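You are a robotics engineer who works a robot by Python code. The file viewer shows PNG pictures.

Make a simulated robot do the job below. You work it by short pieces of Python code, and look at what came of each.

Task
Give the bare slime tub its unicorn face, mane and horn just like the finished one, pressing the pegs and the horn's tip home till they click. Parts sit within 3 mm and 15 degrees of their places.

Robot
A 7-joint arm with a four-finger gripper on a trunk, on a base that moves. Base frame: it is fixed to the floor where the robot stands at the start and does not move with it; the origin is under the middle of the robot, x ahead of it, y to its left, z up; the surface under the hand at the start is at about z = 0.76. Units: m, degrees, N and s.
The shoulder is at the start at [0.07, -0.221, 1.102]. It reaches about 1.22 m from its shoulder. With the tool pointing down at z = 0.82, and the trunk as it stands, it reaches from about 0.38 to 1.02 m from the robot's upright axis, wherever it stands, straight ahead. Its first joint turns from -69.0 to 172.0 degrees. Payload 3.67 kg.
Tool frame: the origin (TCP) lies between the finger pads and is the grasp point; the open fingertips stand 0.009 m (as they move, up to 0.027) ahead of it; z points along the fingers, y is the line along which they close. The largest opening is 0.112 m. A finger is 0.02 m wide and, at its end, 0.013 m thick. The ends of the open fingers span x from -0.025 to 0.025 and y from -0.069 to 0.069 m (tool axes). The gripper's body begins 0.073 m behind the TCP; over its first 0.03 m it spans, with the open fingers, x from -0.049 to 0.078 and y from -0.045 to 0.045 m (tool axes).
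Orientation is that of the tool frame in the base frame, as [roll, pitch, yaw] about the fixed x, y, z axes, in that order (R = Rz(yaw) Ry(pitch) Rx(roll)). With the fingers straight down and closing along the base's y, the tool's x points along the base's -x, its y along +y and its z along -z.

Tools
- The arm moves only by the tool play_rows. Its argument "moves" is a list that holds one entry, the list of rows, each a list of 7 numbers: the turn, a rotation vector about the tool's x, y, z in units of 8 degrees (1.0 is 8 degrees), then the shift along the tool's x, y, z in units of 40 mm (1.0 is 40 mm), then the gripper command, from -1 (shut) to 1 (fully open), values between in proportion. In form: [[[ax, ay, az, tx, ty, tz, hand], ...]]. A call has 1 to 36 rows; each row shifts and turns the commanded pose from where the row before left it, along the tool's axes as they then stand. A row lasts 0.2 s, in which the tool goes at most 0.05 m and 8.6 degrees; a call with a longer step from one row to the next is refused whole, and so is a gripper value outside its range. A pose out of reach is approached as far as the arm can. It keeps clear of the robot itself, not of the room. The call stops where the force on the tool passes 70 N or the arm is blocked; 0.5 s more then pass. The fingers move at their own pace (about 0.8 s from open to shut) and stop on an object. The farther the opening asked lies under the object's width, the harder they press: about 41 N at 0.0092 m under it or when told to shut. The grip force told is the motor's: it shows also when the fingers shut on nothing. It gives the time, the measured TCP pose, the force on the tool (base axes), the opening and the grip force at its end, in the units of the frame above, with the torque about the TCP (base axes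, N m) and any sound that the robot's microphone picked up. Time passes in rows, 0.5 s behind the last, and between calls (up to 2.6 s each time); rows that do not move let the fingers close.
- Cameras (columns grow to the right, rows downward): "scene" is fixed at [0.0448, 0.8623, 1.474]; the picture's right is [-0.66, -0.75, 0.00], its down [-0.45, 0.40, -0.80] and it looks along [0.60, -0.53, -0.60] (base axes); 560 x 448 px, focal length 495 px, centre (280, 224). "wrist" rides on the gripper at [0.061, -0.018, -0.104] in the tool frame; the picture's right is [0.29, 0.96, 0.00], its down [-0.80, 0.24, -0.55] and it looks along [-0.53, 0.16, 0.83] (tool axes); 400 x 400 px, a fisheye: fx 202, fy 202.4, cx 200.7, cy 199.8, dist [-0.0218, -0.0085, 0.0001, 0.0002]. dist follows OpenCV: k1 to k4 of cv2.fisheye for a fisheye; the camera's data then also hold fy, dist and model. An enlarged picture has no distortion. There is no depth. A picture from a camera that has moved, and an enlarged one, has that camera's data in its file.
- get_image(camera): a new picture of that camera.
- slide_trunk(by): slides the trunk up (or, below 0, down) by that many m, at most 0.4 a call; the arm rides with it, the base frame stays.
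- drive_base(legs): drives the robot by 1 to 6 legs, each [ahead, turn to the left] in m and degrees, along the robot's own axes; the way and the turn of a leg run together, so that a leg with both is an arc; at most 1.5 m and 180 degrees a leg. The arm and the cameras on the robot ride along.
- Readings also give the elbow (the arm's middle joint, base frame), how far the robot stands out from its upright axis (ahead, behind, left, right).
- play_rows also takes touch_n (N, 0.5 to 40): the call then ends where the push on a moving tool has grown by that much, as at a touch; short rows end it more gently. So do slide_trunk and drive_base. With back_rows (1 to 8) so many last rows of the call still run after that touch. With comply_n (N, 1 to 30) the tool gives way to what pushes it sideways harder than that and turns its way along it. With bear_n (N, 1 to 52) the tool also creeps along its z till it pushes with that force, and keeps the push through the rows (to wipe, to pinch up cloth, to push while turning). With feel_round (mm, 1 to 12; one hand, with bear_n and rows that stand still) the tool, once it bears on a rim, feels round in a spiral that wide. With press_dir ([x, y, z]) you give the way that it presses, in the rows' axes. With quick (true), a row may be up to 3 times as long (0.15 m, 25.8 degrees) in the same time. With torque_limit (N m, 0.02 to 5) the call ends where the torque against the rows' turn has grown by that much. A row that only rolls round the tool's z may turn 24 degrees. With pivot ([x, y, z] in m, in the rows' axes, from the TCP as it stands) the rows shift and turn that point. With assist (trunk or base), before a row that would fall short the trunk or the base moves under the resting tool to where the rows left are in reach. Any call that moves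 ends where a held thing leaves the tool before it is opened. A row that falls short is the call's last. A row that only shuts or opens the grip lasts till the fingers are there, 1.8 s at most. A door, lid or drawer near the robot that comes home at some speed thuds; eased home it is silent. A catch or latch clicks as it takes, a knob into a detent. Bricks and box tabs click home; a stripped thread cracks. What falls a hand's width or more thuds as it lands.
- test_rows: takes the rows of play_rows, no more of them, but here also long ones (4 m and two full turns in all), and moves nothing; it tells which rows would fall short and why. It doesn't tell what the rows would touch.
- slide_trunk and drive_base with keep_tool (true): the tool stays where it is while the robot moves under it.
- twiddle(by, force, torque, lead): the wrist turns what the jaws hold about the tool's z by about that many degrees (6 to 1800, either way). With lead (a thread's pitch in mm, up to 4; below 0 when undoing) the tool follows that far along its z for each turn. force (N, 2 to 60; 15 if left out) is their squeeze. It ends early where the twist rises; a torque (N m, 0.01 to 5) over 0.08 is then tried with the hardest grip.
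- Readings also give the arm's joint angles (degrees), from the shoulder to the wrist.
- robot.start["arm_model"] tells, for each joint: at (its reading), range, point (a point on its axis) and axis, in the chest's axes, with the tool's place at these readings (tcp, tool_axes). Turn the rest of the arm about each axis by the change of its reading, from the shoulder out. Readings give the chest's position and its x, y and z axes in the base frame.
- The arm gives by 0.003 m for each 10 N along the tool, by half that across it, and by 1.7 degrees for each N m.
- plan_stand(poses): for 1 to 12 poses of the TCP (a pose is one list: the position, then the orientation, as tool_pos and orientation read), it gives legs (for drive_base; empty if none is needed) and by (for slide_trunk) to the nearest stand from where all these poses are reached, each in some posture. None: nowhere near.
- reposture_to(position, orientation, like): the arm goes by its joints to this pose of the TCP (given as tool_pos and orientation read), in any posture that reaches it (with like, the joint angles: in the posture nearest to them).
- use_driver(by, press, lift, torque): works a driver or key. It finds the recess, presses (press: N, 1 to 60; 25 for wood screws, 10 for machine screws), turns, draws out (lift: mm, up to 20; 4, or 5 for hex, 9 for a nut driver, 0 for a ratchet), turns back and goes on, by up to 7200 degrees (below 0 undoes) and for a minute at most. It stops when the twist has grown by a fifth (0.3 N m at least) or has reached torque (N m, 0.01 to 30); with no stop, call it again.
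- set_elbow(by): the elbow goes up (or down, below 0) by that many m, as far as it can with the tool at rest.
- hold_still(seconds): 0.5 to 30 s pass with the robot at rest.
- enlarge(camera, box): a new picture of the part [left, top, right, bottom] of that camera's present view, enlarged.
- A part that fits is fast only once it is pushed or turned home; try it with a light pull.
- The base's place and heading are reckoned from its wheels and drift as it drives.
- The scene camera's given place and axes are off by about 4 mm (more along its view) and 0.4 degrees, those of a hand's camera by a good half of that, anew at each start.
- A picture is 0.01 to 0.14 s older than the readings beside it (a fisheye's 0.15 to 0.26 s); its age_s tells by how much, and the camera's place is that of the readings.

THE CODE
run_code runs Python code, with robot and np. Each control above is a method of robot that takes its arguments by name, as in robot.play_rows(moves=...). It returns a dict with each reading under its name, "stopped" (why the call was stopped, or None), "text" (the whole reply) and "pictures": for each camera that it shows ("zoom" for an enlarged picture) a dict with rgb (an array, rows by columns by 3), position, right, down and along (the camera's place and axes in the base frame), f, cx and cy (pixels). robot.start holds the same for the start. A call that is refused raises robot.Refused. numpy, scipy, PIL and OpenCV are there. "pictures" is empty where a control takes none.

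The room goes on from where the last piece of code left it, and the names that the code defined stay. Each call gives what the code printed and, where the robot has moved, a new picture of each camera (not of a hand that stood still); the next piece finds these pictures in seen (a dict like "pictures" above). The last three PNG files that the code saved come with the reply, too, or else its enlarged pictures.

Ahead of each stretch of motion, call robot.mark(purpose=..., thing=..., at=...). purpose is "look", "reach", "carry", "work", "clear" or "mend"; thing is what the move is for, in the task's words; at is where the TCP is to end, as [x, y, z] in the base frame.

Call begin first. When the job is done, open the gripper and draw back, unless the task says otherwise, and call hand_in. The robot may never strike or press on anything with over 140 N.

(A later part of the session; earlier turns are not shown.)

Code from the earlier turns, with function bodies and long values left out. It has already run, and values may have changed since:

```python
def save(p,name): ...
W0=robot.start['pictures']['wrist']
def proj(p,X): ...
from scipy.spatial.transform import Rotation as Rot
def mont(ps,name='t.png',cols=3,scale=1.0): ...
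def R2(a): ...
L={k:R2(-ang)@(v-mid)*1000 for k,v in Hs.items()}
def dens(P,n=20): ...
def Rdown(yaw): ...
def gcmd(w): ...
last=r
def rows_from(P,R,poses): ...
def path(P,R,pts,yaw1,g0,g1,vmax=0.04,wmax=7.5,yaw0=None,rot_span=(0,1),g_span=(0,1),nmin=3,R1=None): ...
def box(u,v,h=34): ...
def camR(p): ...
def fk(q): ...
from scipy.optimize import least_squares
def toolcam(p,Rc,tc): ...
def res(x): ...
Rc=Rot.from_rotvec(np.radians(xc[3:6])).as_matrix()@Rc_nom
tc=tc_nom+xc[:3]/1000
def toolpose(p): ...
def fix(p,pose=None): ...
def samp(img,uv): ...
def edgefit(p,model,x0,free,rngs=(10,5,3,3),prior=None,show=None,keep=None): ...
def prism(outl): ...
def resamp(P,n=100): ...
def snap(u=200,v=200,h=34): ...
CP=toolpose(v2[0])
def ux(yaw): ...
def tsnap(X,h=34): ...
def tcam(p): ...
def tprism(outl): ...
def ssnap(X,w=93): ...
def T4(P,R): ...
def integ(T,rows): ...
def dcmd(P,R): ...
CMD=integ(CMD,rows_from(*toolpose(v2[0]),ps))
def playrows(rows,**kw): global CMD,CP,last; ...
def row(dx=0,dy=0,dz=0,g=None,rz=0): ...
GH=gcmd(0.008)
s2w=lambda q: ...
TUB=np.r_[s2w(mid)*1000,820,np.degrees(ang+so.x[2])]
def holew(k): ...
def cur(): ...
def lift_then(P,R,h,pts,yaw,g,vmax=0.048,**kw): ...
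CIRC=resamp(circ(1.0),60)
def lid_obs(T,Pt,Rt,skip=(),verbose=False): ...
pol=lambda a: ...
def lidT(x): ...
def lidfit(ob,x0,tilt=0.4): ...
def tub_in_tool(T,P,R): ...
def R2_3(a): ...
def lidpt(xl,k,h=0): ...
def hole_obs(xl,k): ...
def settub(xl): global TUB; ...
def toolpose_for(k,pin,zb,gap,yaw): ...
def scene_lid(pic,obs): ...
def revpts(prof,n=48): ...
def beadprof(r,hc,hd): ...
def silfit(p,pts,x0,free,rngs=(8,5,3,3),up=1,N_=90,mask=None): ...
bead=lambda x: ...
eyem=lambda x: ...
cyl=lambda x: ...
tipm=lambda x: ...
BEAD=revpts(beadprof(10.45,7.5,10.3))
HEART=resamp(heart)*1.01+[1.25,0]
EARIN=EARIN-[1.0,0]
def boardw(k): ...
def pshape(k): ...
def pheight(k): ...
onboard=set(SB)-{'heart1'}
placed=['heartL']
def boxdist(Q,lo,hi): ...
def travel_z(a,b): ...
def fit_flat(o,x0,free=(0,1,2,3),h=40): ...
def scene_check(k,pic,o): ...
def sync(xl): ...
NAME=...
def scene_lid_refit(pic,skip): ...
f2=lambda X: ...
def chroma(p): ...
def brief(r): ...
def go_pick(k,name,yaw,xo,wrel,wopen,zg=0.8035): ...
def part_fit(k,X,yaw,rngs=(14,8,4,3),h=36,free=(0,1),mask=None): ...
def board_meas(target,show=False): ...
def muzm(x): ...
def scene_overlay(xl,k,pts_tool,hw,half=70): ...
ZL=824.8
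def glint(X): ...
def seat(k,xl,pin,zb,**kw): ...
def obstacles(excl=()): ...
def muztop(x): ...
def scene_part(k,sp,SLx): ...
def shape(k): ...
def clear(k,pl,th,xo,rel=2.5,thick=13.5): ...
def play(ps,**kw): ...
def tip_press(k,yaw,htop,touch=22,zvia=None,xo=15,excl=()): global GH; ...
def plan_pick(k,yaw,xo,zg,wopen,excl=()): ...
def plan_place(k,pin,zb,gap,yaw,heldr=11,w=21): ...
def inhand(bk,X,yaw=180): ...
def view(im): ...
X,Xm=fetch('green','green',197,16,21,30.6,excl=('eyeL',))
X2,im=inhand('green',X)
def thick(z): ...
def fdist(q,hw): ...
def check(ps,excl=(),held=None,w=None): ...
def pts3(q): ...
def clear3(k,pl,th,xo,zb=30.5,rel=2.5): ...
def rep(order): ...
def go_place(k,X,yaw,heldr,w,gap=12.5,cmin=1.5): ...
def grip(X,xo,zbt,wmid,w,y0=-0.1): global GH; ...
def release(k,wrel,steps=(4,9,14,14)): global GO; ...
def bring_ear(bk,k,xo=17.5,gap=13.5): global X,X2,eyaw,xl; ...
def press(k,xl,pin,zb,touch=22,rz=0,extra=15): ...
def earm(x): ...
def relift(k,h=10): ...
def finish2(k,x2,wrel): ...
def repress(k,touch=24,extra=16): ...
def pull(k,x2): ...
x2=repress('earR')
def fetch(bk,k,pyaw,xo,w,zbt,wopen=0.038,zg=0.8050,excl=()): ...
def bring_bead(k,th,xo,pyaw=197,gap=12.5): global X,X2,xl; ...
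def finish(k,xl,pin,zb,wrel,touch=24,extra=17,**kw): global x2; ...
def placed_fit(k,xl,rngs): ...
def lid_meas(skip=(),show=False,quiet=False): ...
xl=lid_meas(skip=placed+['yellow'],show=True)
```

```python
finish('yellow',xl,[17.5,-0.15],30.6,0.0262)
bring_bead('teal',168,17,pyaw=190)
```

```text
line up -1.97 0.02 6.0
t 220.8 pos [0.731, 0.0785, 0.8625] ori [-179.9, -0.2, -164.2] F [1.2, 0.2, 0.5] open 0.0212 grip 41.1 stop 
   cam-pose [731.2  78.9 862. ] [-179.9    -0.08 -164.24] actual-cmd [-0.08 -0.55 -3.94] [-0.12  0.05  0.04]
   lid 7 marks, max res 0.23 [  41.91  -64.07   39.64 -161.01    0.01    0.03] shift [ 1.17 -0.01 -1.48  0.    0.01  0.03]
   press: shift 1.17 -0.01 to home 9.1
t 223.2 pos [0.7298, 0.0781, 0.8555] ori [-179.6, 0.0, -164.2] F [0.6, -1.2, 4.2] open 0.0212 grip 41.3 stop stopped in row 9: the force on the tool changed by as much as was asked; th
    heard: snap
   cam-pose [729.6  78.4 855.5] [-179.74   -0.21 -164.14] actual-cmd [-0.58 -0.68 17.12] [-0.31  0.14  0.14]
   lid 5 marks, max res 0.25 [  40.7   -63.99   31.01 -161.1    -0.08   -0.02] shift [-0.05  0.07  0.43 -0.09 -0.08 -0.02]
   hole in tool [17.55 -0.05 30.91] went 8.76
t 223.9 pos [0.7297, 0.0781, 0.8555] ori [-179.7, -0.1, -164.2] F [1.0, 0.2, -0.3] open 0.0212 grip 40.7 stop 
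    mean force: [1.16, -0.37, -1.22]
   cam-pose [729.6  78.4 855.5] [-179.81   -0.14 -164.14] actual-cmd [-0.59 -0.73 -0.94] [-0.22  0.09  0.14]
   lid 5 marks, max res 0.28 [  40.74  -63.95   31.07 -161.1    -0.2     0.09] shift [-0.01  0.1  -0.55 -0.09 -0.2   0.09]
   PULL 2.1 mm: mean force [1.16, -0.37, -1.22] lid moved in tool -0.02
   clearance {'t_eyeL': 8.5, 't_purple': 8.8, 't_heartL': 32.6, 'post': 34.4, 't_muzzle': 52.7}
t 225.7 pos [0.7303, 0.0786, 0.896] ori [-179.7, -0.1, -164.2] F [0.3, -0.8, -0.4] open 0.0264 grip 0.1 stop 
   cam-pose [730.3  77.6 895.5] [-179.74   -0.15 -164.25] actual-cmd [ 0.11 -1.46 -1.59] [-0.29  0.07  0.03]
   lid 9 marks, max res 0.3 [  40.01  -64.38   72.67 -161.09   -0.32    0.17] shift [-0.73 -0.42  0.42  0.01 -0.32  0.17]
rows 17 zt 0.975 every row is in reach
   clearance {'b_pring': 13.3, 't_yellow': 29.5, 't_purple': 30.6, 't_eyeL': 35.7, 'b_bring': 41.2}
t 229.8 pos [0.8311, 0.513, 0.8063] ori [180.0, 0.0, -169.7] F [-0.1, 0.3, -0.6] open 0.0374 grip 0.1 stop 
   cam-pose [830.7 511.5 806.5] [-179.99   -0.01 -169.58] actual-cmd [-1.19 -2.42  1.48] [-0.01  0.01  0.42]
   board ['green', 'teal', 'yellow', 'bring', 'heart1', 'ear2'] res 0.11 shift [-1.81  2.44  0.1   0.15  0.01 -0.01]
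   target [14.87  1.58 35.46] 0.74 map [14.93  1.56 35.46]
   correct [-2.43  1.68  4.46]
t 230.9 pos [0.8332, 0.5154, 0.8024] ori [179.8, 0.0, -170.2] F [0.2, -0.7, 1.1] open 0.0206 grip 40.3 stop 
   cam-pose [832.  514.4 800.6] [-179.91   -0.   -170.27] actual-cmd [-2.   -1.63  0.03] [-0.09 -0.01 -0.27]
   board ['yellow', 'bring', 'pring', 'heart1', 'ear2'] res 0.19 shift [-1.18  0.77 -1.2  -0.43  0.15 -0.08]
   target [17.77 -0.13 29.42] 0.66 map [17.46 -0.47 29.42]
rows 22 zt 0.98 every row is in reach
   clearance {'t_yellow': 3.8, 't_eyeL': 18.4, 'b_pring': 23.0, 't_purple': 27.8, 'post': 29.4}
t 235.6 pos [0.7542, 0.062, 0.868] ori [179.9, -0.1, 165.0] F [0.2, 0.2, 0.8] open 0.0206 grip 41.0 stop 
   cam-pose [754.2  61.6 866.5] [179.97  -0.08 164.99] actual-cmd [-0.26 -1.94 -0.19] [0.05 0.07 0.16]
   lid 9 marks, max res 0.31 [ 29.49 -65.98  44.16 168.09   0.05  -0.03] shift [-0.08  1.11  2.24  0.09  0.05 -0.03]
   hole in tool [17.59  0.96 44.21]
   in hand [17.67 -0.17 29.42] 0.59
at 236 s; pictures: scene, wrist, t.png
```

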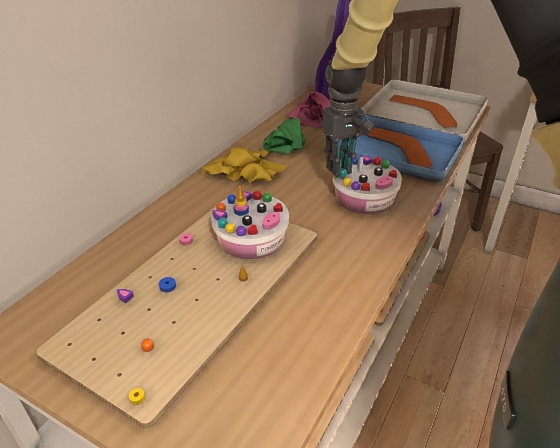

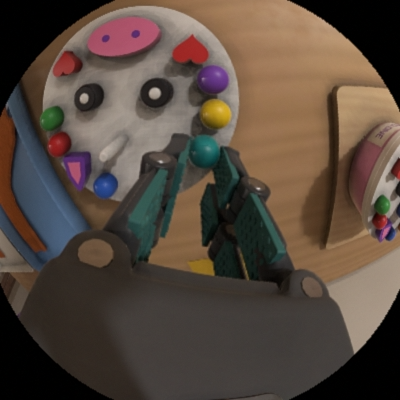

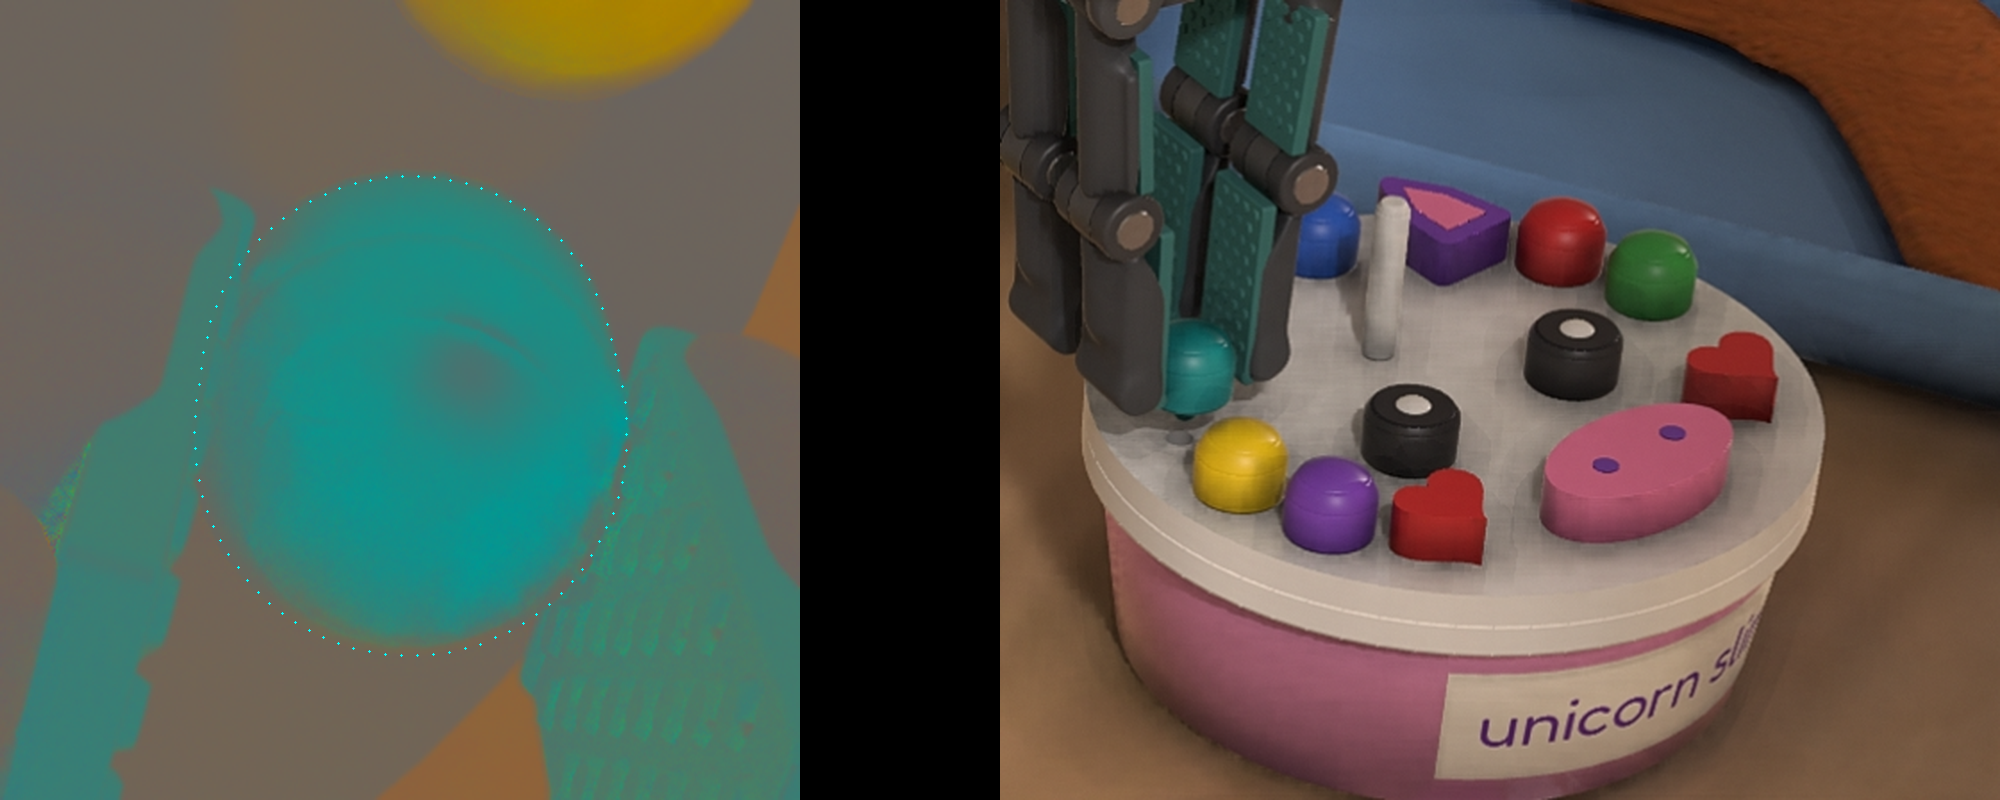

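```python
def press(k,xl,pin,zb,touch=24,rz=0,extra=17,gain=0.6):
    sync(xl);h=lidpt(xl,k);d=h[2]-zb;dx,dy=(h[:2]-pin)*gain
    P,R=cur();robot.mark(purpose='work',thing=NAME[k],at=[float(P[0]),float(P[1]),float(P[2]-d/1000)])
    if np.hypot(dx,dy)>1.0 or d>17:
        print('   line up',round(dx,2),round(dy,2),round(d-10,1))
        dz=max(d-11.5,0);n=max(2,int(np.ceil(dz/5)))
        playrows([row(dx,dy,dz/n,GH,rz)]+[row(dz=dz/n+0.01,g=GH)]*(n-1));rz=0
        xl=lid_meas(skip=placed+[k]);sync(xl);h=lidpt(xl,k);d=h[2]-zb;dx,dy=(h[:2]-pin)*0.8;P,R=cur()
    print('   press: shift',round(dx,2),round(dy,2),'to home',round(d,1))
    first=max(min(d-10,3),0.5);n=int(np.ceil((d-first)/3.5));m=int(np.ceil(extra/2.2))
    rows=[row(dx,dy,first,GH,rz)]+[row(dz=(d-first)/n,g=GH)]*n+[row(dz=extra/m,g=GH)]*m
    playrows(rows,touch_n=touch)
    CMD[2,3]=P[2]-d/1000
    x2=lid_meas(skip=placed+[k]);h2=lidpt(x2,k);print('   hole in tool',h2.round(2),'went',round(h[2]-h2[2],2))
    CMD[2,3]=(ZL+h2[2]-0.33*last['ft_force'][2])/1000
    return x2
finish('teal',xl,[17.6,-0.15],29.8,0.0262)
def bring_ear(bk,k,xo=17.5,gap=13.5):
    global X,xl,X2,eyaw
    X,Xm=fetch(bk,k,197.1,xo,23.3,31.8,wopen=0.040);eyaw=part_fit.yaw;print('   ear yaw in tool',eyaw);onboard.discard(bk)
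    xl=go_place(k,X,(TUB[3]+eyaw)%360,10,23.3,gap=gap)
    X2,im=inhand(bk,X,eyaw);print('   yaw',part_fit.yaw,'lid yaw',xl[3]);view(im)
bring_ear('ear2','earL')
```

```text
press: shift -0.01 0.67 to home 14.4
t 238.2 pos [0.7557, 0.0625, 0.8548] ori [179.8, -0.1, 165.0] F [-0.4, -1.3, 5.1] open 0.0206 grip 40.5 stop stopped in row 11: the force on the tool changed by as much as was asked; t
    heard: snap
   cam-pose [755.4  62.3 854.5] [179.75  -0.16 165.  ] actual-cmd [ 0.82 -1.84 16.96] [0.29 0.09 0.18]
   lid 7 marks, max res 0.2 [ 30.05 -66.96  29.42 168.32   0.05  -0.05] shift [ 0.54 -0.31 -0.32  0.24  0.05 -0.05]
   hole in tool [17.86 -0.06 29.47] went 14.75
t 238.9 pos [0.7555, 0.0627, 0.8542] ori [179.8, -0.1, 165.1] F [-0.8, -2.2, 0.3] open 0.0206 grip 40.7 stop 
    mean force: [-0.36, -2.41, -0.91]
   cam-pose [755.2  62.6 854. ] [179.85   0.06 165.01] actual-cmd [ 0.65 -1.6  -0.78] [ 0.13 -0.09  0.19]
   lid 7 marks, max res 0.19 [ 29.77 -67.    29.55 168.09  -0.     0.06] shift [ 0.27 -0.35 -0.44  0.01 -0.    0.06]
   PULL 2.2 mm: mean force [-0.36, -2.41, -0.91] lid moved in tool 0.09
   clearance {'t_yellow': 11.3, 't_eyeL': 15.6, 'post': 24.4, 't_purple': 30.4, 't_blue': 35.2}
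t 240.8 pos [0.7555, 0.0643, 0.8953] ori [179.8, -0.1, 165.1] F [0.5, 0.0, 0.0] open 0.0266 grip 0.0 stop 
   cam-pose [755.6  62.6 894.3] [179.83   0.05 165.04] actual-cmd [ 1.04 -1.54 -1.33] [ 0.15 -0.09  0.22]
   lid 11 marks, max res 0.23 [ 30.5  -66.59  68.64 168.03   0.11  -0.05] shift [ 0.73  0.41 -2.19 -0.06  0.11 -0.05]
rows 20 zt 0.975 every row is in reach
   clearance {'t_teal': 28.0, 't_yellow': 30.1, 'post': 32.1, 'b_bring': 36.6, 't_eyeL': 37.1}
t 245.4 pos [0.7904, 0.6457, 0.8046] ori [-180.0, -0.3, -163.0] F [0.7, -0.7, 0.2] open 0.0394 grip 0.0 stop 
   cam-pose [791.6 645.5 805.4] [-179.99   -0.29 -162.95] actual-cmd [-0.46 -0.39  0.39] [-0.1   0.27 -0.05]
   board ['green', 'purple', 'teal', 'blue', 'eye1', 'bring', 'heart1', 'heart2', 'ear2'] res 0.15 shift [-1.87  0.36 -0.01 -0.2  -0.03 -0.15]
   target [15.51  0.49 35.03] 0.88 map [15.57  0.44 35.03]
   correct [-1.99  0.59  3.23]
t 246.4 pos [0.7933, 0.647, 0.8026] ori [179.7, 0.1, -163.0] F [-0.4, -0.3, -0.9] open 0.0231 grip 40.3 stop 
   cam-pose [794.5 646.5 801.7] [ 179.74    0.2  -162.97] actual-cmd [ 0.73 -0.53 -0.07] [ 0.3  -0.12 -0.07]
   board ['green', 'purple', 'teal', 'blue', 'eye1', 'bring', 'heart1', 'heart2', 'ear2'] res 0.72 shift [-0.43  0.9  -1.22 -0.22  0.15  0.  ]
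   target [18.6  -0.16 31.14] 0.9 map [19.03  0.44 31.14]
   ear yaw in tool 179.18172926531545
rows 24 zt 0.98 every row is in reach
   clearance {'t_teal': 4.9, 'post': 18.7, 't_yellow': 29.2, 't_blue': 29.6, 't_eyeL': 40.8}
t 251.7 pos [0.7766, 0.0491, 0.8701] ori [-179.9, 0.0, 175.9] F [-0.5, -0.4, -0.1] open 0.0231 grip 41.1 stop 
   cam-pose [776.6  46.9 869.1] [-179.82    0.02  176.08] actual-cmd [ 0.22 -1.5  -0.38] [-0.18 -0.01  0.16]
   lid 8 marks, max res 0.29 [ 65.1  -45.08  46.21 178.91  -0.17  -0.09] shift [ 0.15  0.74  1.57 -0.28 -0.17 -0.09]
   hole in tool [18.97  0.81 46.  ]
   in hand [18.58 -0.18 31.14] 0.86
   yaw 179.1203786593762 lid yaw 178.906019679151
at 252 s; pictures: scene, wrist, t.png
```

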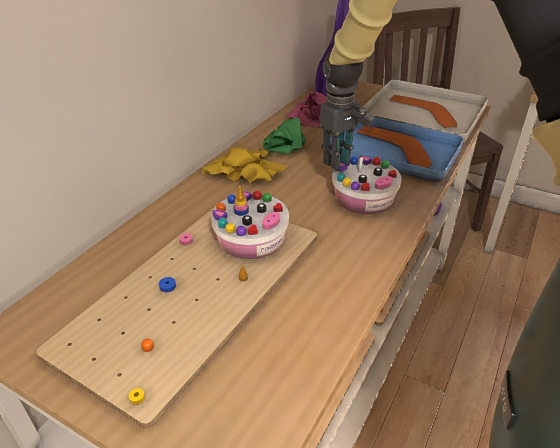

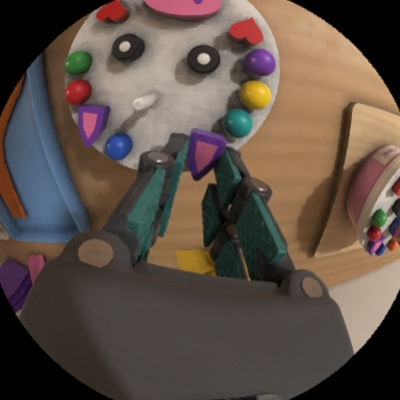

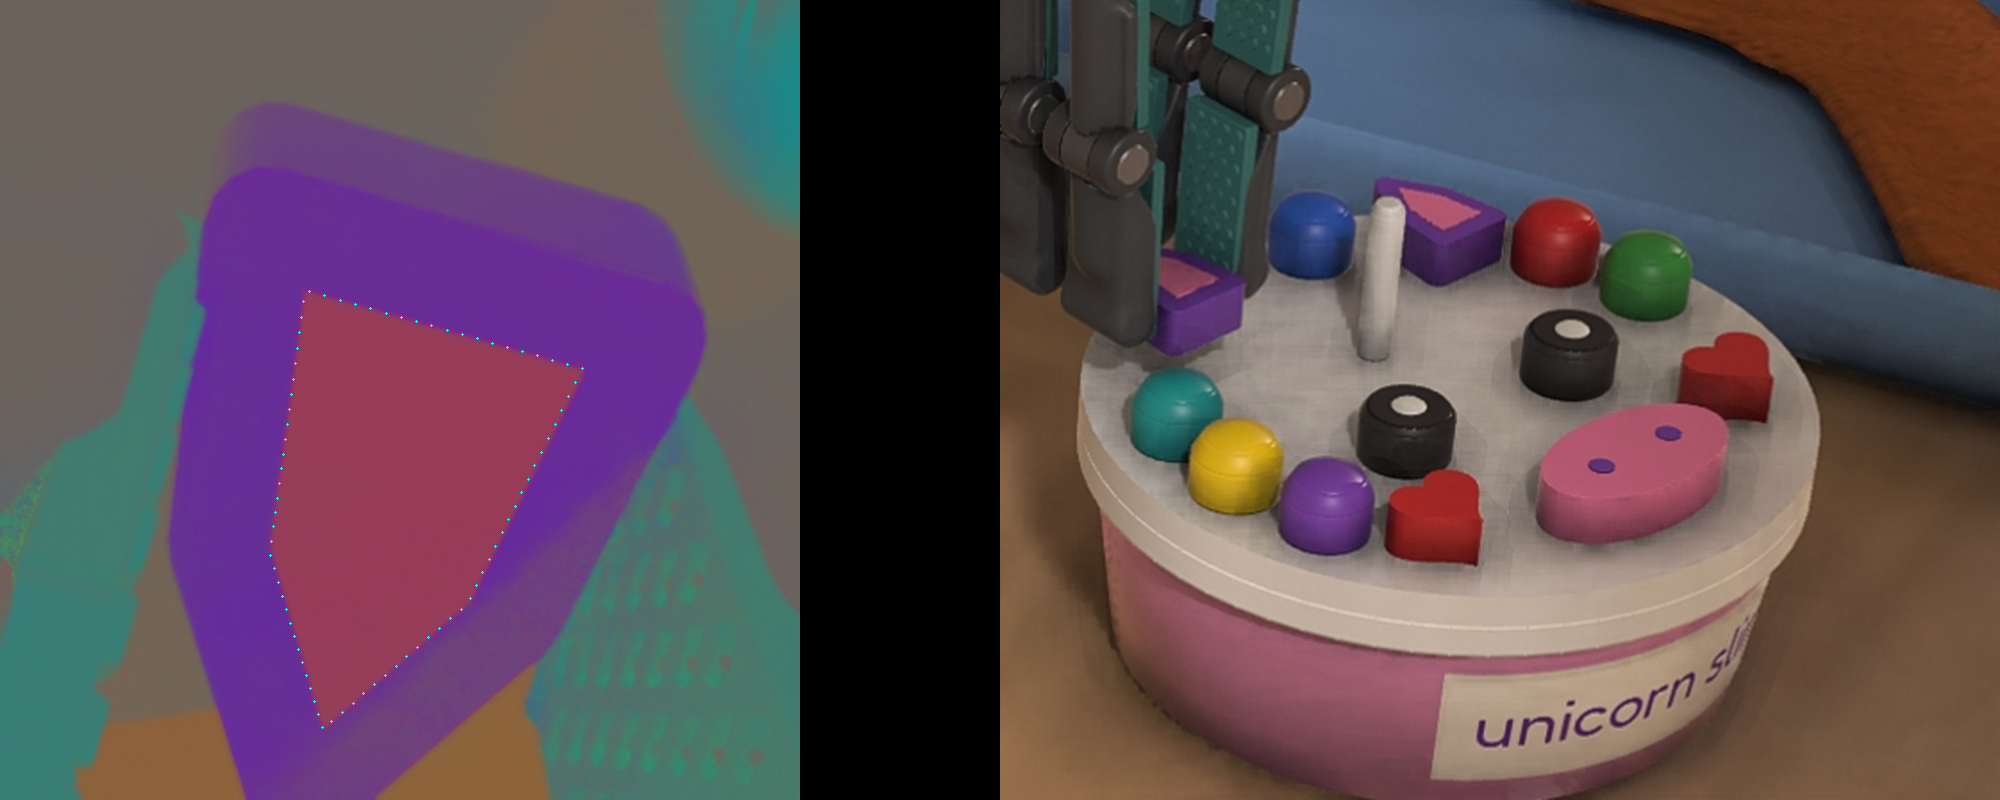

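```python
finish('earL',xl,[18.7,-0.2],31.1,0.0292,touch=25)
```

```text
press: shift 0.16 0.6 to home 14.9
t 254.5 pos [0.777, 0.0475, 0.8563] ori [-179.9, -0.5, 176.1] F [0.8, 0.3, 4.6] open 0.0231 grip 41.5 stop stopped in row 12: the force on the tool changed by as much as was asked; t
   cam-pose [777.2  47.6 855.1] [-179.95   -0.57  176.13] actual-cmd [ 0.99 -1.36 15.97] [-0.01  0.57  0.21]
   lid 6 marks, max res 0.18 [ 65.21 -45.78  31.02 179.09  -0.09  -0.37] shift [ 0.27 -0.1  -0.3   0.18 -0.09 -0.37]
   hole in tool [18.94 -0.04 30.65] went 15.35
Traceback (most recent call last):
  File "code88", line 2, in <module>
    finish('earL',xl,[18.7,-0.2],31.1,0.0292,touch=25)
    ~~~~~~^^^^^^^^^^^^^^^^^^^^^^^^^^^^^^^^^^^^^^^^^^^^
  File "code83", line 5, in finish
    assert 'snap' in last['text'],'no snap'
           ^^^^^^^^^^^^^^^^^^^^^^
AssertionError: no snap
at 254 s; pictures: scene, wrist, 2310_zoom.png, 2311_zoom.png, 2312_zoom.png
```

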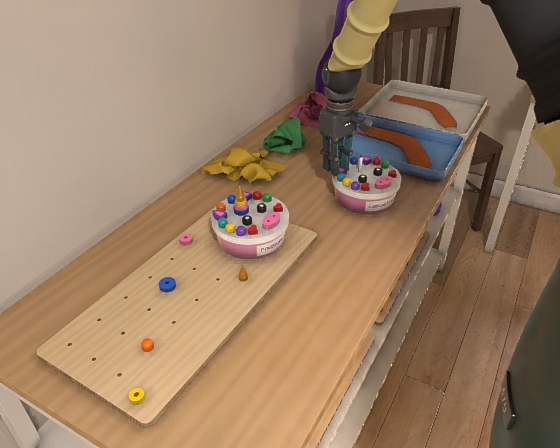

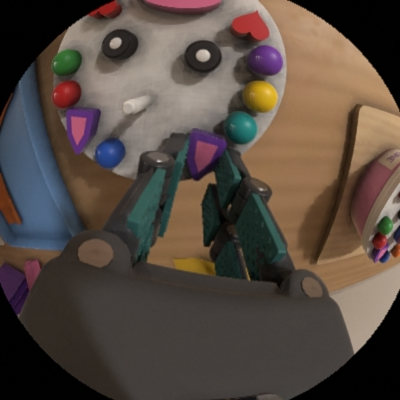

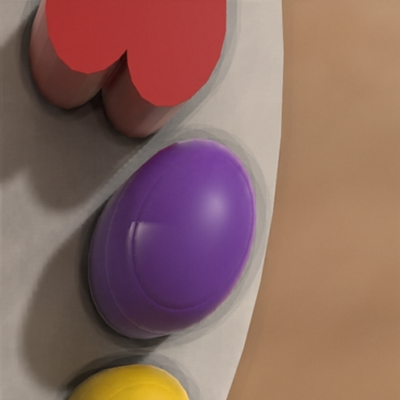

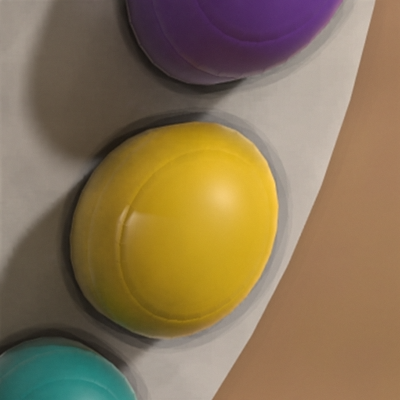

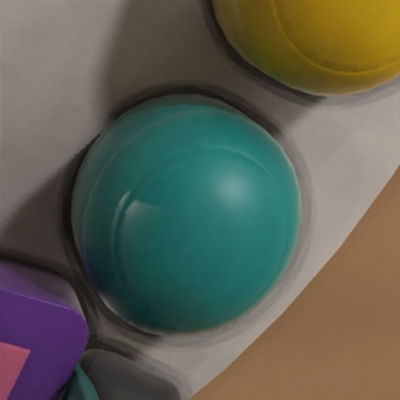

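```python
z0=lidpt(x2,'earL')[2]
playrows([row(dz=-2.2,g=GH),row(dz=-0.8,g=GH),row(g=GH),row(g=GH)])
dz=lidpt(lid_meas(skip=placed+['earL']),'earL')[2]-z0;print('moved',dz,last['mean force'])
if dz>0.55 and last['mean force'][2]>-1.0:
    xl=relift('earL',10)
    x2=press('earL',xl,np.array([18.85,-0.1]),30.7,touch=25)
save(ssnap([0.68,0,0.83]),'t.png')
```

```text
t 255.3 pos [0.7759, 0.0482, 0.858] ori [179.9, 0.2, 176.1] F [1.8, 0.2, 0.0] open 0.0231 grip 41.0 stop 
    mean force: [1.33, 0.04, 0.14]
   cam-pose [776.8  47.3 857.1] [179.92   0.2  176.01] actual-cmd [ 0.52 -1.63  0.21] [ 0.07 -0.21  0.1 ]
   lid 7 marks, max res 0.26 [ 64.48 -45.86  32.26 179.11  -0.08   0.01] shift [-0.47 -0.17  0.13  0.2  -0.08  0.01]
moved 1.549708321871698 [1.33, 0.04, 0.14]
t 256.3 pos [0.7768, 0.0474, 0.867] ori [179.9, 0.1, 176.1] F [0.1, 0.4, -0.7] open 0.0231 grip 40.7 stop 
   cam-pose [776.7  47.1 866.2] [-179.95    0.1   176.19] actual-cmd [ 0.47 -1.87 -0.75] [-0.06 -0.09  0.28]
   lid 8 marks, max res 0.3 [ 64.53 -45.67  41.41 179.1   -0.     0.01] shift [-0.41  0.01 -0.73  0.19 -0.    0.01]
   hole in tool [18.24  0.06 41.42]
   press: shift -0.36 0.1 to home 10.7
t 259.0 pos [0.7776, 0.0489, 0.8558] ori [-179.8, -0.5, 176.3] F [1.0, -0.9, 4.7] open 0.0231 grip 40.5 stop stopped in row 11: the force on the tool changed by as much as was asked; t
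   cam-pose [777.1  48.4 853.7] [-179.87   -0.51  176.22] actual-cmd [ 0.49 -0.68 15.23] [-0.1   0.52  0.31]
   lid 6 marks, max res 0.24 [ 65.51 -45.68  31.22 179.2   -0.16  -0.44] shift [ 0.62  0.09  0.54  0.1  -0.16 -0.44]
   hole in tool [19.15 -0.03 30.75] went 10.67
at 259 s; pictures: scene, wrist, t.png
```

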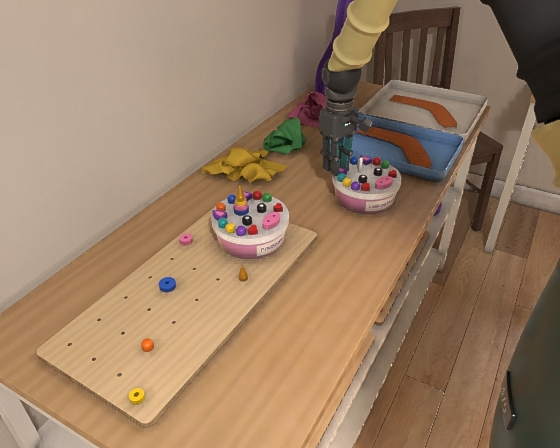

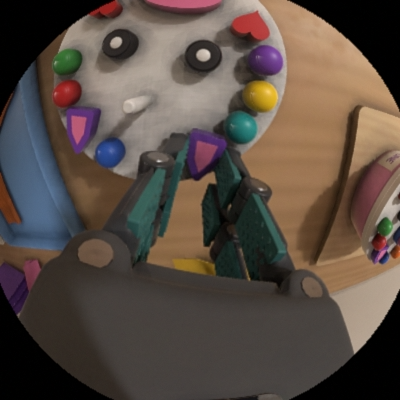

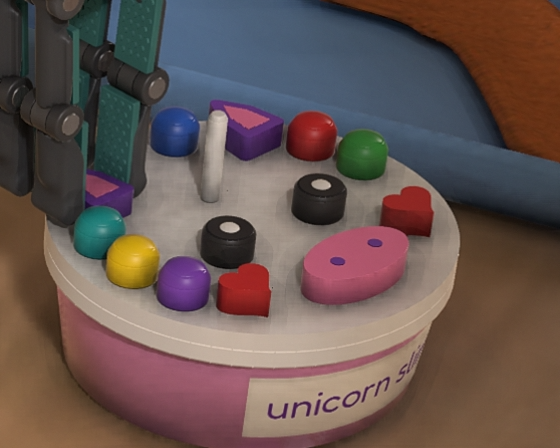

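```python
x2=repress('earL',touch=29,extra=19)
X2,im=inhand('ear2',X,eyaw);print(part_fit.yaw);view(im)
```

```text
t 261.3 pos [0.7768, 0.0477, 0.8546] ori [-179.9, -0.5, 176.1] F [1.4, -1.1, 7.0] open 0.0231 grip 41.0 stop stopped in row 9: the force on the tool changed by as much as was asked; th
   cam-pose [777.1  47.8 855.5] [-179.88   -0.48  176.06] actual-cmd [ 0.47 -1.23 21.46] [-0.09  0.49  0.15]
   lid 7 marks, max res 0.29 [ 65.49 -45.94  31.36 179.5   -0.1   -0.46] shift [ 0.6  -0.17  3.16  0.4  -0.1  -0.46]
   hole in tool [18.89 -0.53 30.91]
   in hand [18.72 -0.12 31.14] 0.7
179.2225206837917
at 261 s; pictures: scene, wrist, t.png
```

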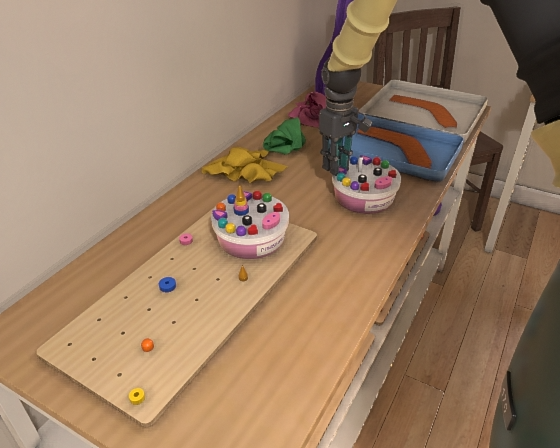

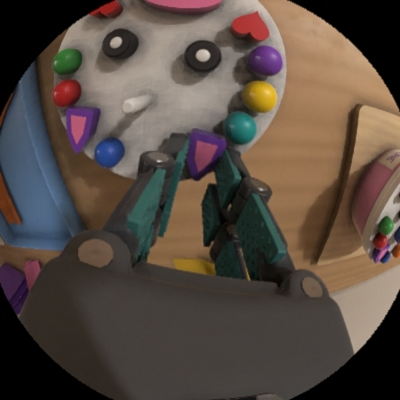

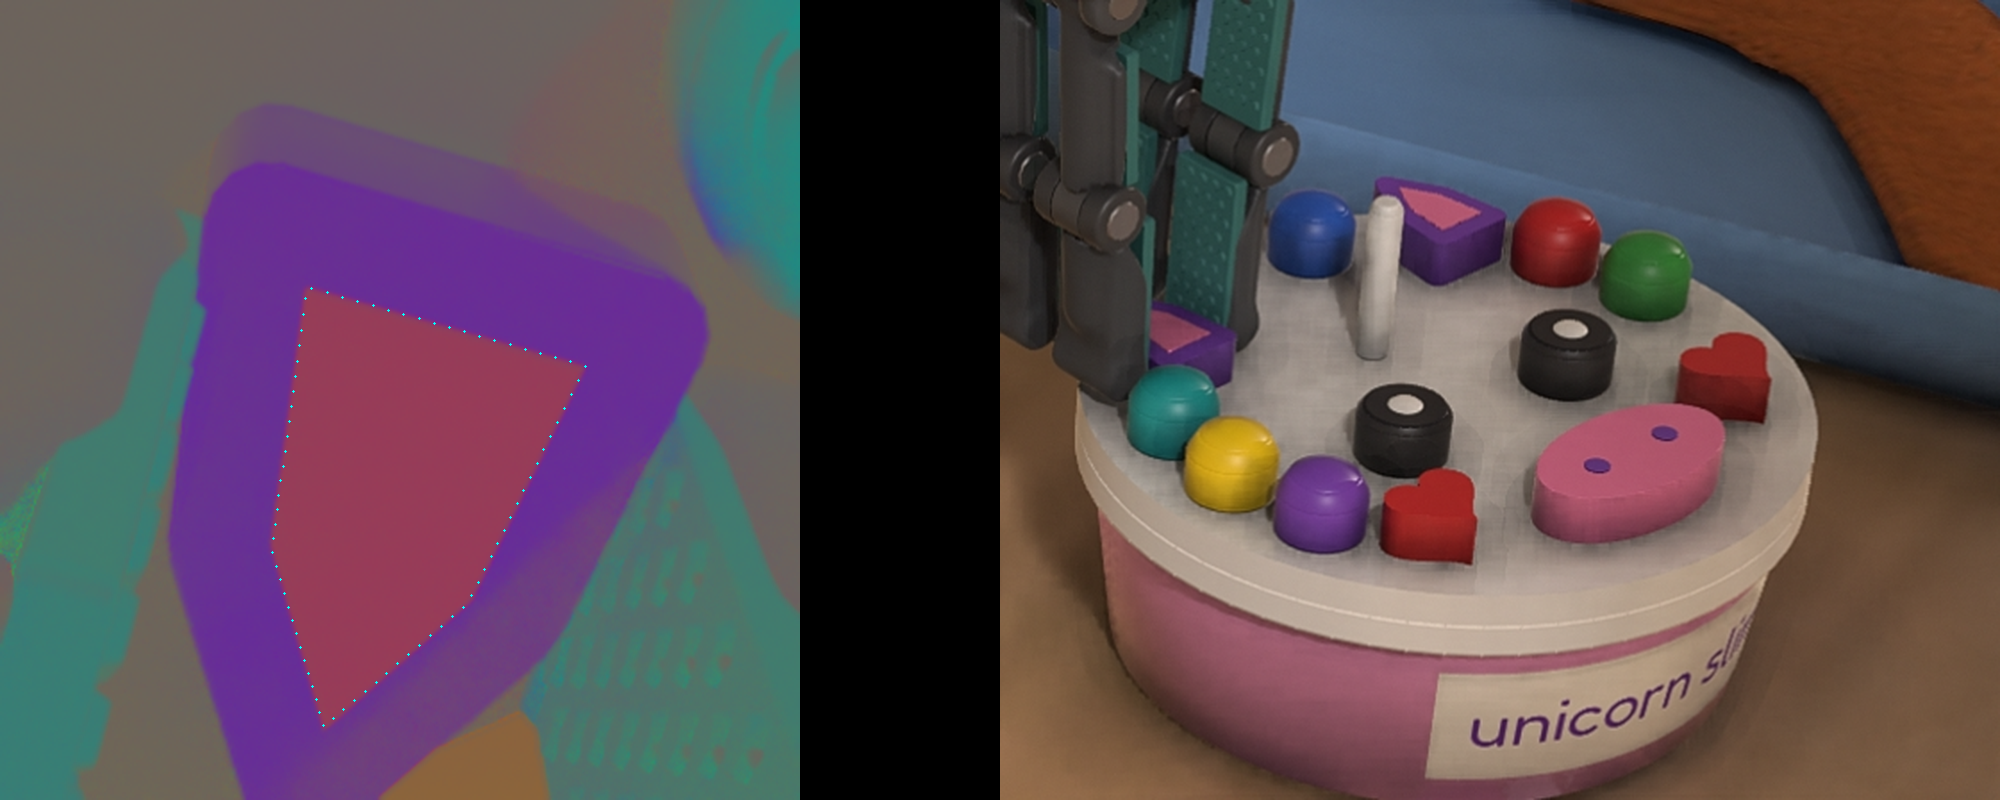

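```python
z0=lidpt(x2,'earL')[2]
playrows([row(dz=-2.6,g=GH),row(dz=-0.9,g=GH),row(g=GH),row(g=GH)])
dz=lidpt(lid_meas(skip=placed+['earL']),'earL')[2]-z0;print('moved',dz,last['mean force'])
if dz>0.55 and last['mean force'][2]>-1.0:
    xl=relift('earL',14.5)
    x2=press('earL',xl,np.array([18.9,-0.1]),30.7,touch=22,extra=15)
save(ssnap([0.68,0,0.83]),'t.png')
```

```text
t 262.2 pos [0.7758, 0.0489, 0.8572] ori [-179.9, 0.1, 176.1] F [1.7, -0.1, 0.4] open 0.0231 grip 41.0 stop 
    mean force: [2.04, -0.23, -0.27]
   cam-pose [776.   46.6 856. ] [-179.92    0.11  176.1 ] actual-cmd [-0.65 -2.4  -0.91] [-0.09 -0.11  0.19]
   lid 7 marks, max res 0.27 [ 64.67 -45.58  30.97 179.4   -0.12  -0.04] shift [-0.23  0.19 -1.14  0.3  -0.12 -0.04]
moved -0.07610873220986036 [2.04, -0.23, -0.27]
at 262 s; pictures: scene, wrist, t.png
```

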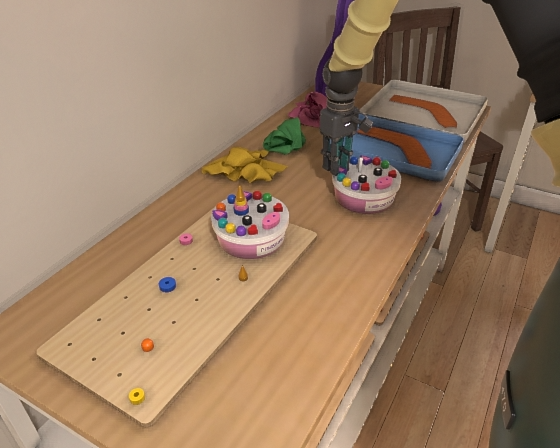

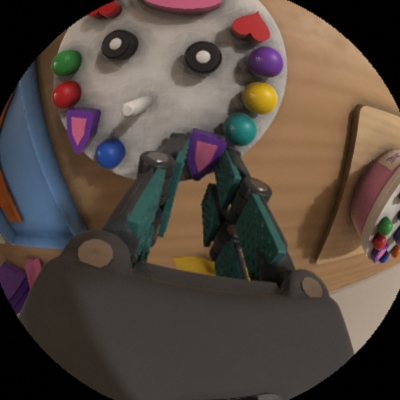

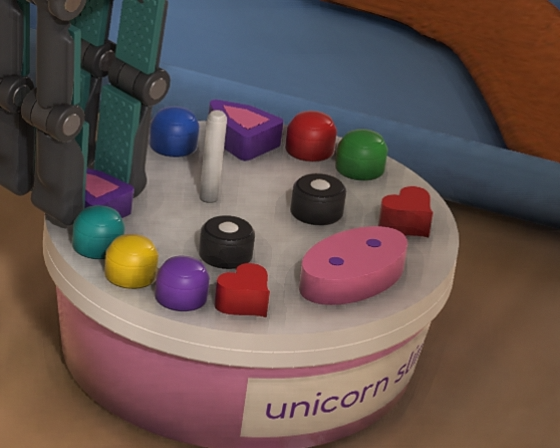

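```python
playrows([row(dz=-1.2,g=GH),row(g=GH),row(g=GH),row(g=GH)])
dz=lidpt(lid_meas(skip=placed+['earL']),'earL')[2]-z0;print('moved',dz,last['mean force'])
if dz>0.55 and last['mean force'][2]>-1.0:
    xl=relift('earL',14.5)
    x2=press('earL',xl,np.array([18.9,-0.1]),30.7,touch=22,extra=15)
save(ssnap([0.68,0,0.83]),'t.png')
```

```text
t 263.1 pos [0.7768, 0.0489, 0.8576] ori [-179.9, 0.0, 176.1] F [-0.1, 0.1, -0.8] open 0.0231 grip 40.6 stop 
    mean force: [0.13, -0.18, -0.15]
   cam-pose [775.1  46.8 856.2] [-179.77    0.09  175.94] actual-cmd [-1.56 -2.23 -1.87] [-0.23 -0.08  0.03]
   lid 7 marks, max res 0.29 [ 64.86 -45.61  32.34 179.16  -0.09  -0.1 ] shift [-0.04  0.16 -0.96  0.06 -0.09 -0.1 ]
moved 1.2733715525126392 [0.13, -0.18, -0.15]
t 264.1 pos [0.777, 0.0482, 0.8724] ori [-179.9, 0.0, 176.1] F [-0.3, 0.1, -0.9] open 0.0231 grip 40.4 stop 
   cam-pose [775.1  47.4 872.6] [-179.88   -0.05  176.08] actual-cmd [-1.55 -1.66  0.  ] [-0.12  0.06  0.17]
   lid 9 marks, max res 0.33 [ 64.1  -45.96  46.82 179.13  -0.07  -0.05] shift [-0.8  -0.19 -0.98  0.03 -0.07 -0.05]
   hole in tool [17.78 -0.26 46.73]
   press: shift -0.67 -0.09 to home 16.0
t 266.9 pos [0.7777, 0.0473, 0.8567] ori [-179.9, -0.5, 176.1] F [0.7, 0.3, 5.5] open 0.0231 grip 40.8 stop stopped in row 11: the force on the tool changed by as much as was asked; t
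    heard: snap
   cam-pose [777.6  46.7 854.5] [179.91  -0.54 176.13] actual-cmd [ 0.31 -2.22 13.86] [0.13 0.54 0.21]
   lid 7 marks, max res 0.22 [ 65.09 -45.85  31.33 179.24  -0.02  -0.56] shift [ 0.32  0.02  0.54  0.11 -0.02 -0.56]
   hole in tool [18.69 -0.23 30.87] went 15.86
at 267 s; pictures: scene, wrist, t.png
```

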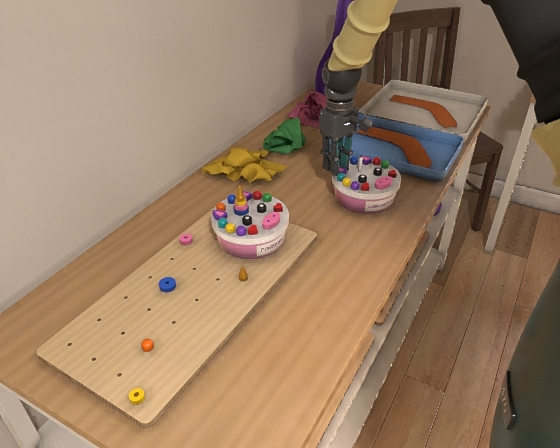

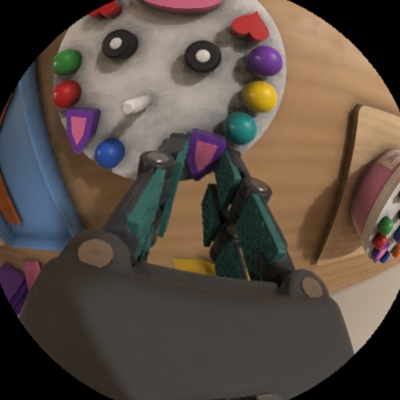

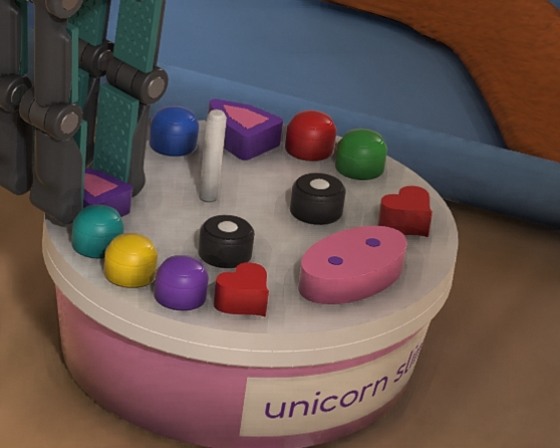

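```python
finish2('earL',x2,0.0292)
# tilted grip for the orange bead: far finger pair raised over the blue bead
def clear_tilt(k,pl,th,xo,pitch,hc,rel=2.5):
    # hc: height of the fingertip line over the lid at the peg
    Rm=R2(np.radians(th));a=np.radians(pitch);best=(99,'')
    for q in pl:
        if q==k: continue
        Q=pts3(q);Q2=(Q[:,:2]-L[k])@Rm;dz=hc-Q[:,2]
        q3=np.c_[xo+Q2[:,0]*np.cos(a)+dz*np.sin(a),Q2[:,1],27.3-Q2[:,0]*np.sin(a)+dz*np.cos(a)]
        best=min(best,(round(float(min(fdist(q3,10.5).min(),fdist(q3,10.5+rel).min())),1),q))
    return best
for pitch in (0,10,15,20,25):
    for xo in (15,17,19,20):
        hc=2.3+(25-xo)*np.sin(np.radians(pitch))
        cs=sorted([(clear_tilt('orange',placed+['post'],th,xo,pitch,hc),th) for th in range(70,200,2)],reverse=True)
        print(pitch,xo,round(hc,1),cs[0],[th for c,th in cs if c[0]>cs[0][0][0]-0.7])
```

```text
t 267.5 pos [0.7775, 0.0473, 0.857] ori [180.0, -0.1, 175.9] F [1.1, -0.3, 0.2] open 0.0231 grip 41.0 stop 
    mean force: [1.07, -0.81, 0.11]
   cam-pose [777.6  47.  855.5] [-179.98   -0.09  176.07] actual-cmd [ 0.34 -1.85 -0.55] [-0.02  0.09  0.16]
   lid 7 marks, max res 0.2 [ 65.16 -45.85  30.79 179.22  -0.06  -0.01] shift [ 0.39  0.02 -0.46  0.09 -0.06 -0.01]
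   PULL 2.2 mm: mean force [1.07, -0.81, 0.11] lid moved in tool -0.14
   clearance {'t_teal': 5.0, 'post': 15.3, 't_blue': 24.1, 't_yellow': 29.4, 't_eyeL': 41.5}
t 269.3 pos [0.7773, 0.0489, 0.8961] ori [180.0, -0.1, 175.9] F [-0.9, 0.6, -0.9] open 0.0296 grip 0.1 stop 
   cam-pose [776.6  47.9 896.2] [179.98  -0.11 176.15] actual-cmd [-0.71 -0.99 -0.3 ] [0.03 0.11 0.23]
   lid 10 marks, max res 0.35 [ 63.94 -46.81  71.5  179.17  -0.11  -0.01] shift [-1.22 -0.96 -0.19 -0.05 -0.11 -0.01]
0 15 2.3 ((-0.0, 'blue'), 90) [90]
0 17 2.3 ((-0.0, 'blue'), 90) [90, 156, 154]
0 19 2.3 ((-0.0, 'blue'), 90) [90, 160, 162]
0 20 2.3 ((-0.0, 'blue'), 162) [162, 90, 164, 160]
10 15 4.0 ((0.8, 'blue'), 90) [90]
10 17 3.7 ((0.7, 'blue'), 90) [90]
10 19 3.3 ((0.7, 'blue'), 90) [90]
10 20 3.2 ((0.7, 'blue'), 90) [90]
15 15 4.9 ((1.5, 'blue'), 92) [92, 90]
15 17 4.4 ((2.5, 'blue'), 90) [90]
15 19 3.9 ((2.4, 'blue'), 90) [90]
15 20 3.6 ((2.2, 'blue'), 90) [90]
20 15 5.7 ((3.0, 'earL'), 96) [96, 98]
20 17 5.0 ((3.5, 'blue'), 94) [94, 92]
20 19 4.4 ((3.8, 'earL'), 90) [90, 92]
20 20 4.0 ((4.2, 'blue'), 90) [90]
25 15 6.5 ((4.6, 'earL'), 108) [108, 110, 112, 106, 114]
25 17 5.7 ((4.7, 'earL'), 100) [100, 102, 98, 104, 106]
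25 19 4.8 ((5.3, 'blue'), 96) [96, 98]
25 20 4.4 ((5.4, 'earL'), 94) [94, 96]
at 269 s; pictures: scene, wrist, t.png
```

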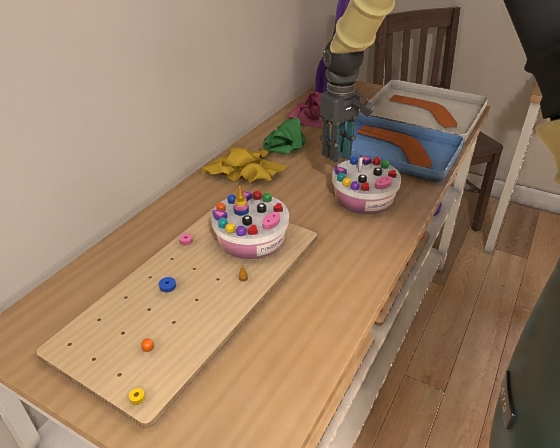

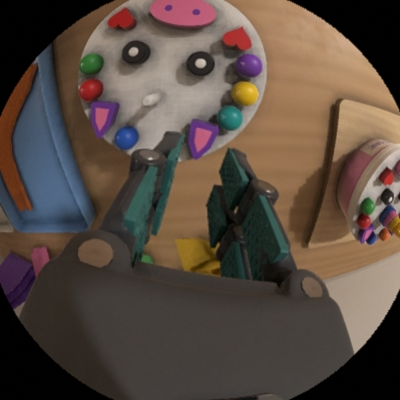

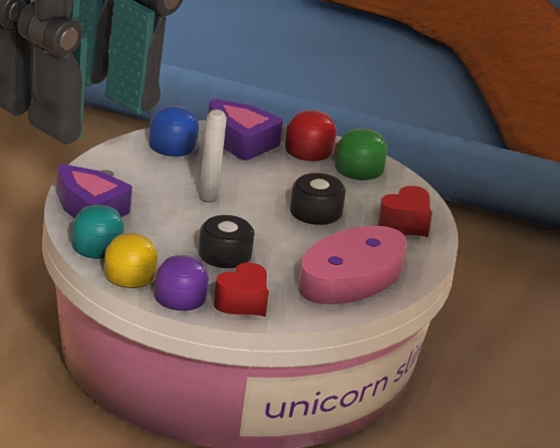

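```python
Rc0,tc0=Rc.copy(),tc.copy();KK=np.eye(4)
def Kof(pitch,xo=19):
    a=np.radians(pitch);Rk=np.array([[np.cos(a),0,-np.sin(a)],[0,1,0],[np.sin(a),0,np.cos(a)]]);pv=np.array([xo,0,27.3])/1000
    return T4(pv-Rk@pv,Rk)
def setK(K):
    global KK,Rc,tc
    KK=K;Rc=K[:3,:3]@Rc0;tc=K[:3,:3]@tc0+K[:3,3]
def actrows(Ts,gs,T0):
    rows=[]
    for T,g in zip(Ts,gs):
        D=np.linalg.inv(T0)@T;rows.append([*map(float,Rot.from_matrix(D[:3,:3]).as_rotvec(degrees=True)/8),*map(float,D[:3,3]/0.04),float(g)]);T0=T
    return rows
def act(rows,Ks=None):
    T=CMD.copy();Ts=[]
    for i,r_ in enumerate(rows): T=integ(T,[r_]);Ts.append(T@(KK if Ks is None else Ks[i]))
    return actrows(Ts,[r_[6] for r_ in rows],CMD@KK)
def playrows(rows,Ks=None,**kw):
    global last,CP,CMD
    last=robot.play_rows(moves=[act(rows,Ks)],**kw);brief(last);CMD=integ(CMD,rows)
    if Ks is not None: setK(Ks[-1])
    T=T4(*toolpose(robot.get_image(camera='wrist')['pictures']['wrist']))@np.linalg.inv(KK);CP=(T[:3,3],T[:3,:3])
    print('   actual-cmd',*dcmd(*CP))
    return last
_fd=fdist
def fdist(q,hw): return _fd((q-KK[:3,3]*1000)@KK[:3,:3],hw)
K20=Kof(20)
ps,tgt,c=plan_pick('orange',175,19.3,0.8065,0.038)
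ps=ps[:-1]+[(tgt+[0,0,0.002],ps[-1][1],ps[-1][2]),ps[-1]]
n=len(ps);Ks=[Kof(20*float(np.clip((i/n-0.2)/0.5,0,1))) for i in range(n)]
ra=act(rows_from(*cur(),ps),Ks);print(np.abs(np.linalg.norm(np.array(ra)[:,3:6],axis=1)).max()*0.04,np.linalg.norm(np.array(ra)[:,:3],axis=1).max()*8)
print(robot.test_rows(moves=[ra])['text'])
# the carry after it, as long test rows
Pg,Rg,_=ps[-1];yw=(TUB[3]+91)%360;t2=toolpose_for('orange',np.array([19.,0]),31.7,0,yw)
Ts=[T4(Pg,Rg)@K20,T4(np.r_[Pg[:2],0.97],Rg)@K20]+[T4(np.r_[Pg[:2]+(t2[:2]-Pg[:2])*f,0.97],Rdown(175+(yw-175)*f))@K20 for f in (0.25,0.5,0.75,1)]+[T4(t2,Rdown(yw))@K20]
print(robot.test_rows(moves=[actrows(Ts,[0]*len(Ts),CMD)])['text'])
```

```text
rows 21 zt 0.975 every row is in reach
   clearance {'post': 20.9, 't_teal': 29.2, 't_earL': 34.1, 't_blue': 39.3, 't_yellow': 41.1}
0.04589462255589129 1.819705931218801
every row is in reach
every row is in reach
at 269 s; pictures: scene, wrist
```

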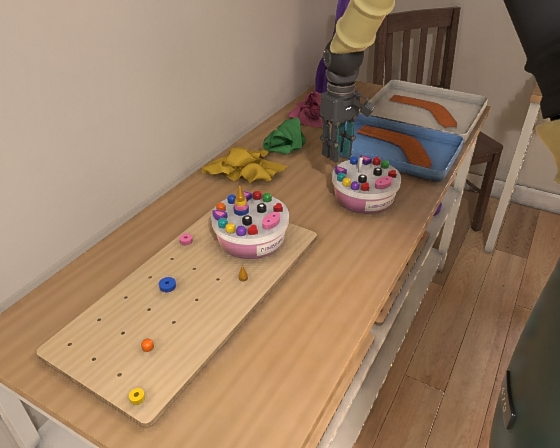

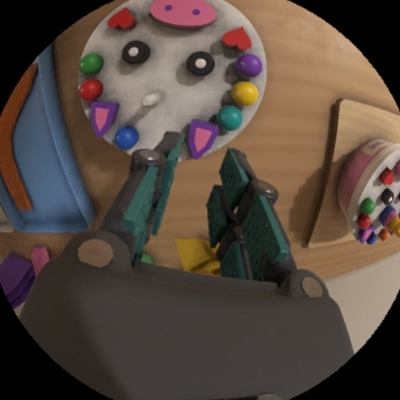

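```python
robot.mark(purpose='reach',thing=NAME['orange'],at=(T4(*ps[-1][:2])@K20)[:3,3].tolist())
playrows(rows_from(*cur(),ps),Ks=Ks)
X,xb=board_meas('orange',show=True)
save(ssnap([0.625,0.66,0.79]),'t2.png')
```

```text
t 277.6 pos [0.6467, 0.6692, 0.8118] ori [180.0, 19.9, 175.1] F [0.6, 0.4, 1.0] open 0.0377 grip 0.0 stop 
   actual-cmd [ 0.55 -1.9   0.01] [0.06 0.05 0.16]
numpy/_core/fromnumeric.py:3860: RuntimeWarning: Mean of empty slice.
  return _methods._mean(a, axis=axis, dtype=dtype,
numpy/_core/_methods.py:144: RuntimeWarning: invalid value encountered in scalar divide
  ret = ret.dtype.type(ret / rcount)
   board ['red', 'teal', 'yellow', 'orange', 'eye2', 'eye1', 'pring', 'ear1', 'ear2', 'muzzle'] res 0.31 shift [ 0.69  0.55 -0.39  0.03 -0.03  0.02]
   target [19.67  0.56 36.42] 0.83 map [19.83  0.47 36.42]
at 278 s; pictures: scene, wrist, t.png, t2.png
```

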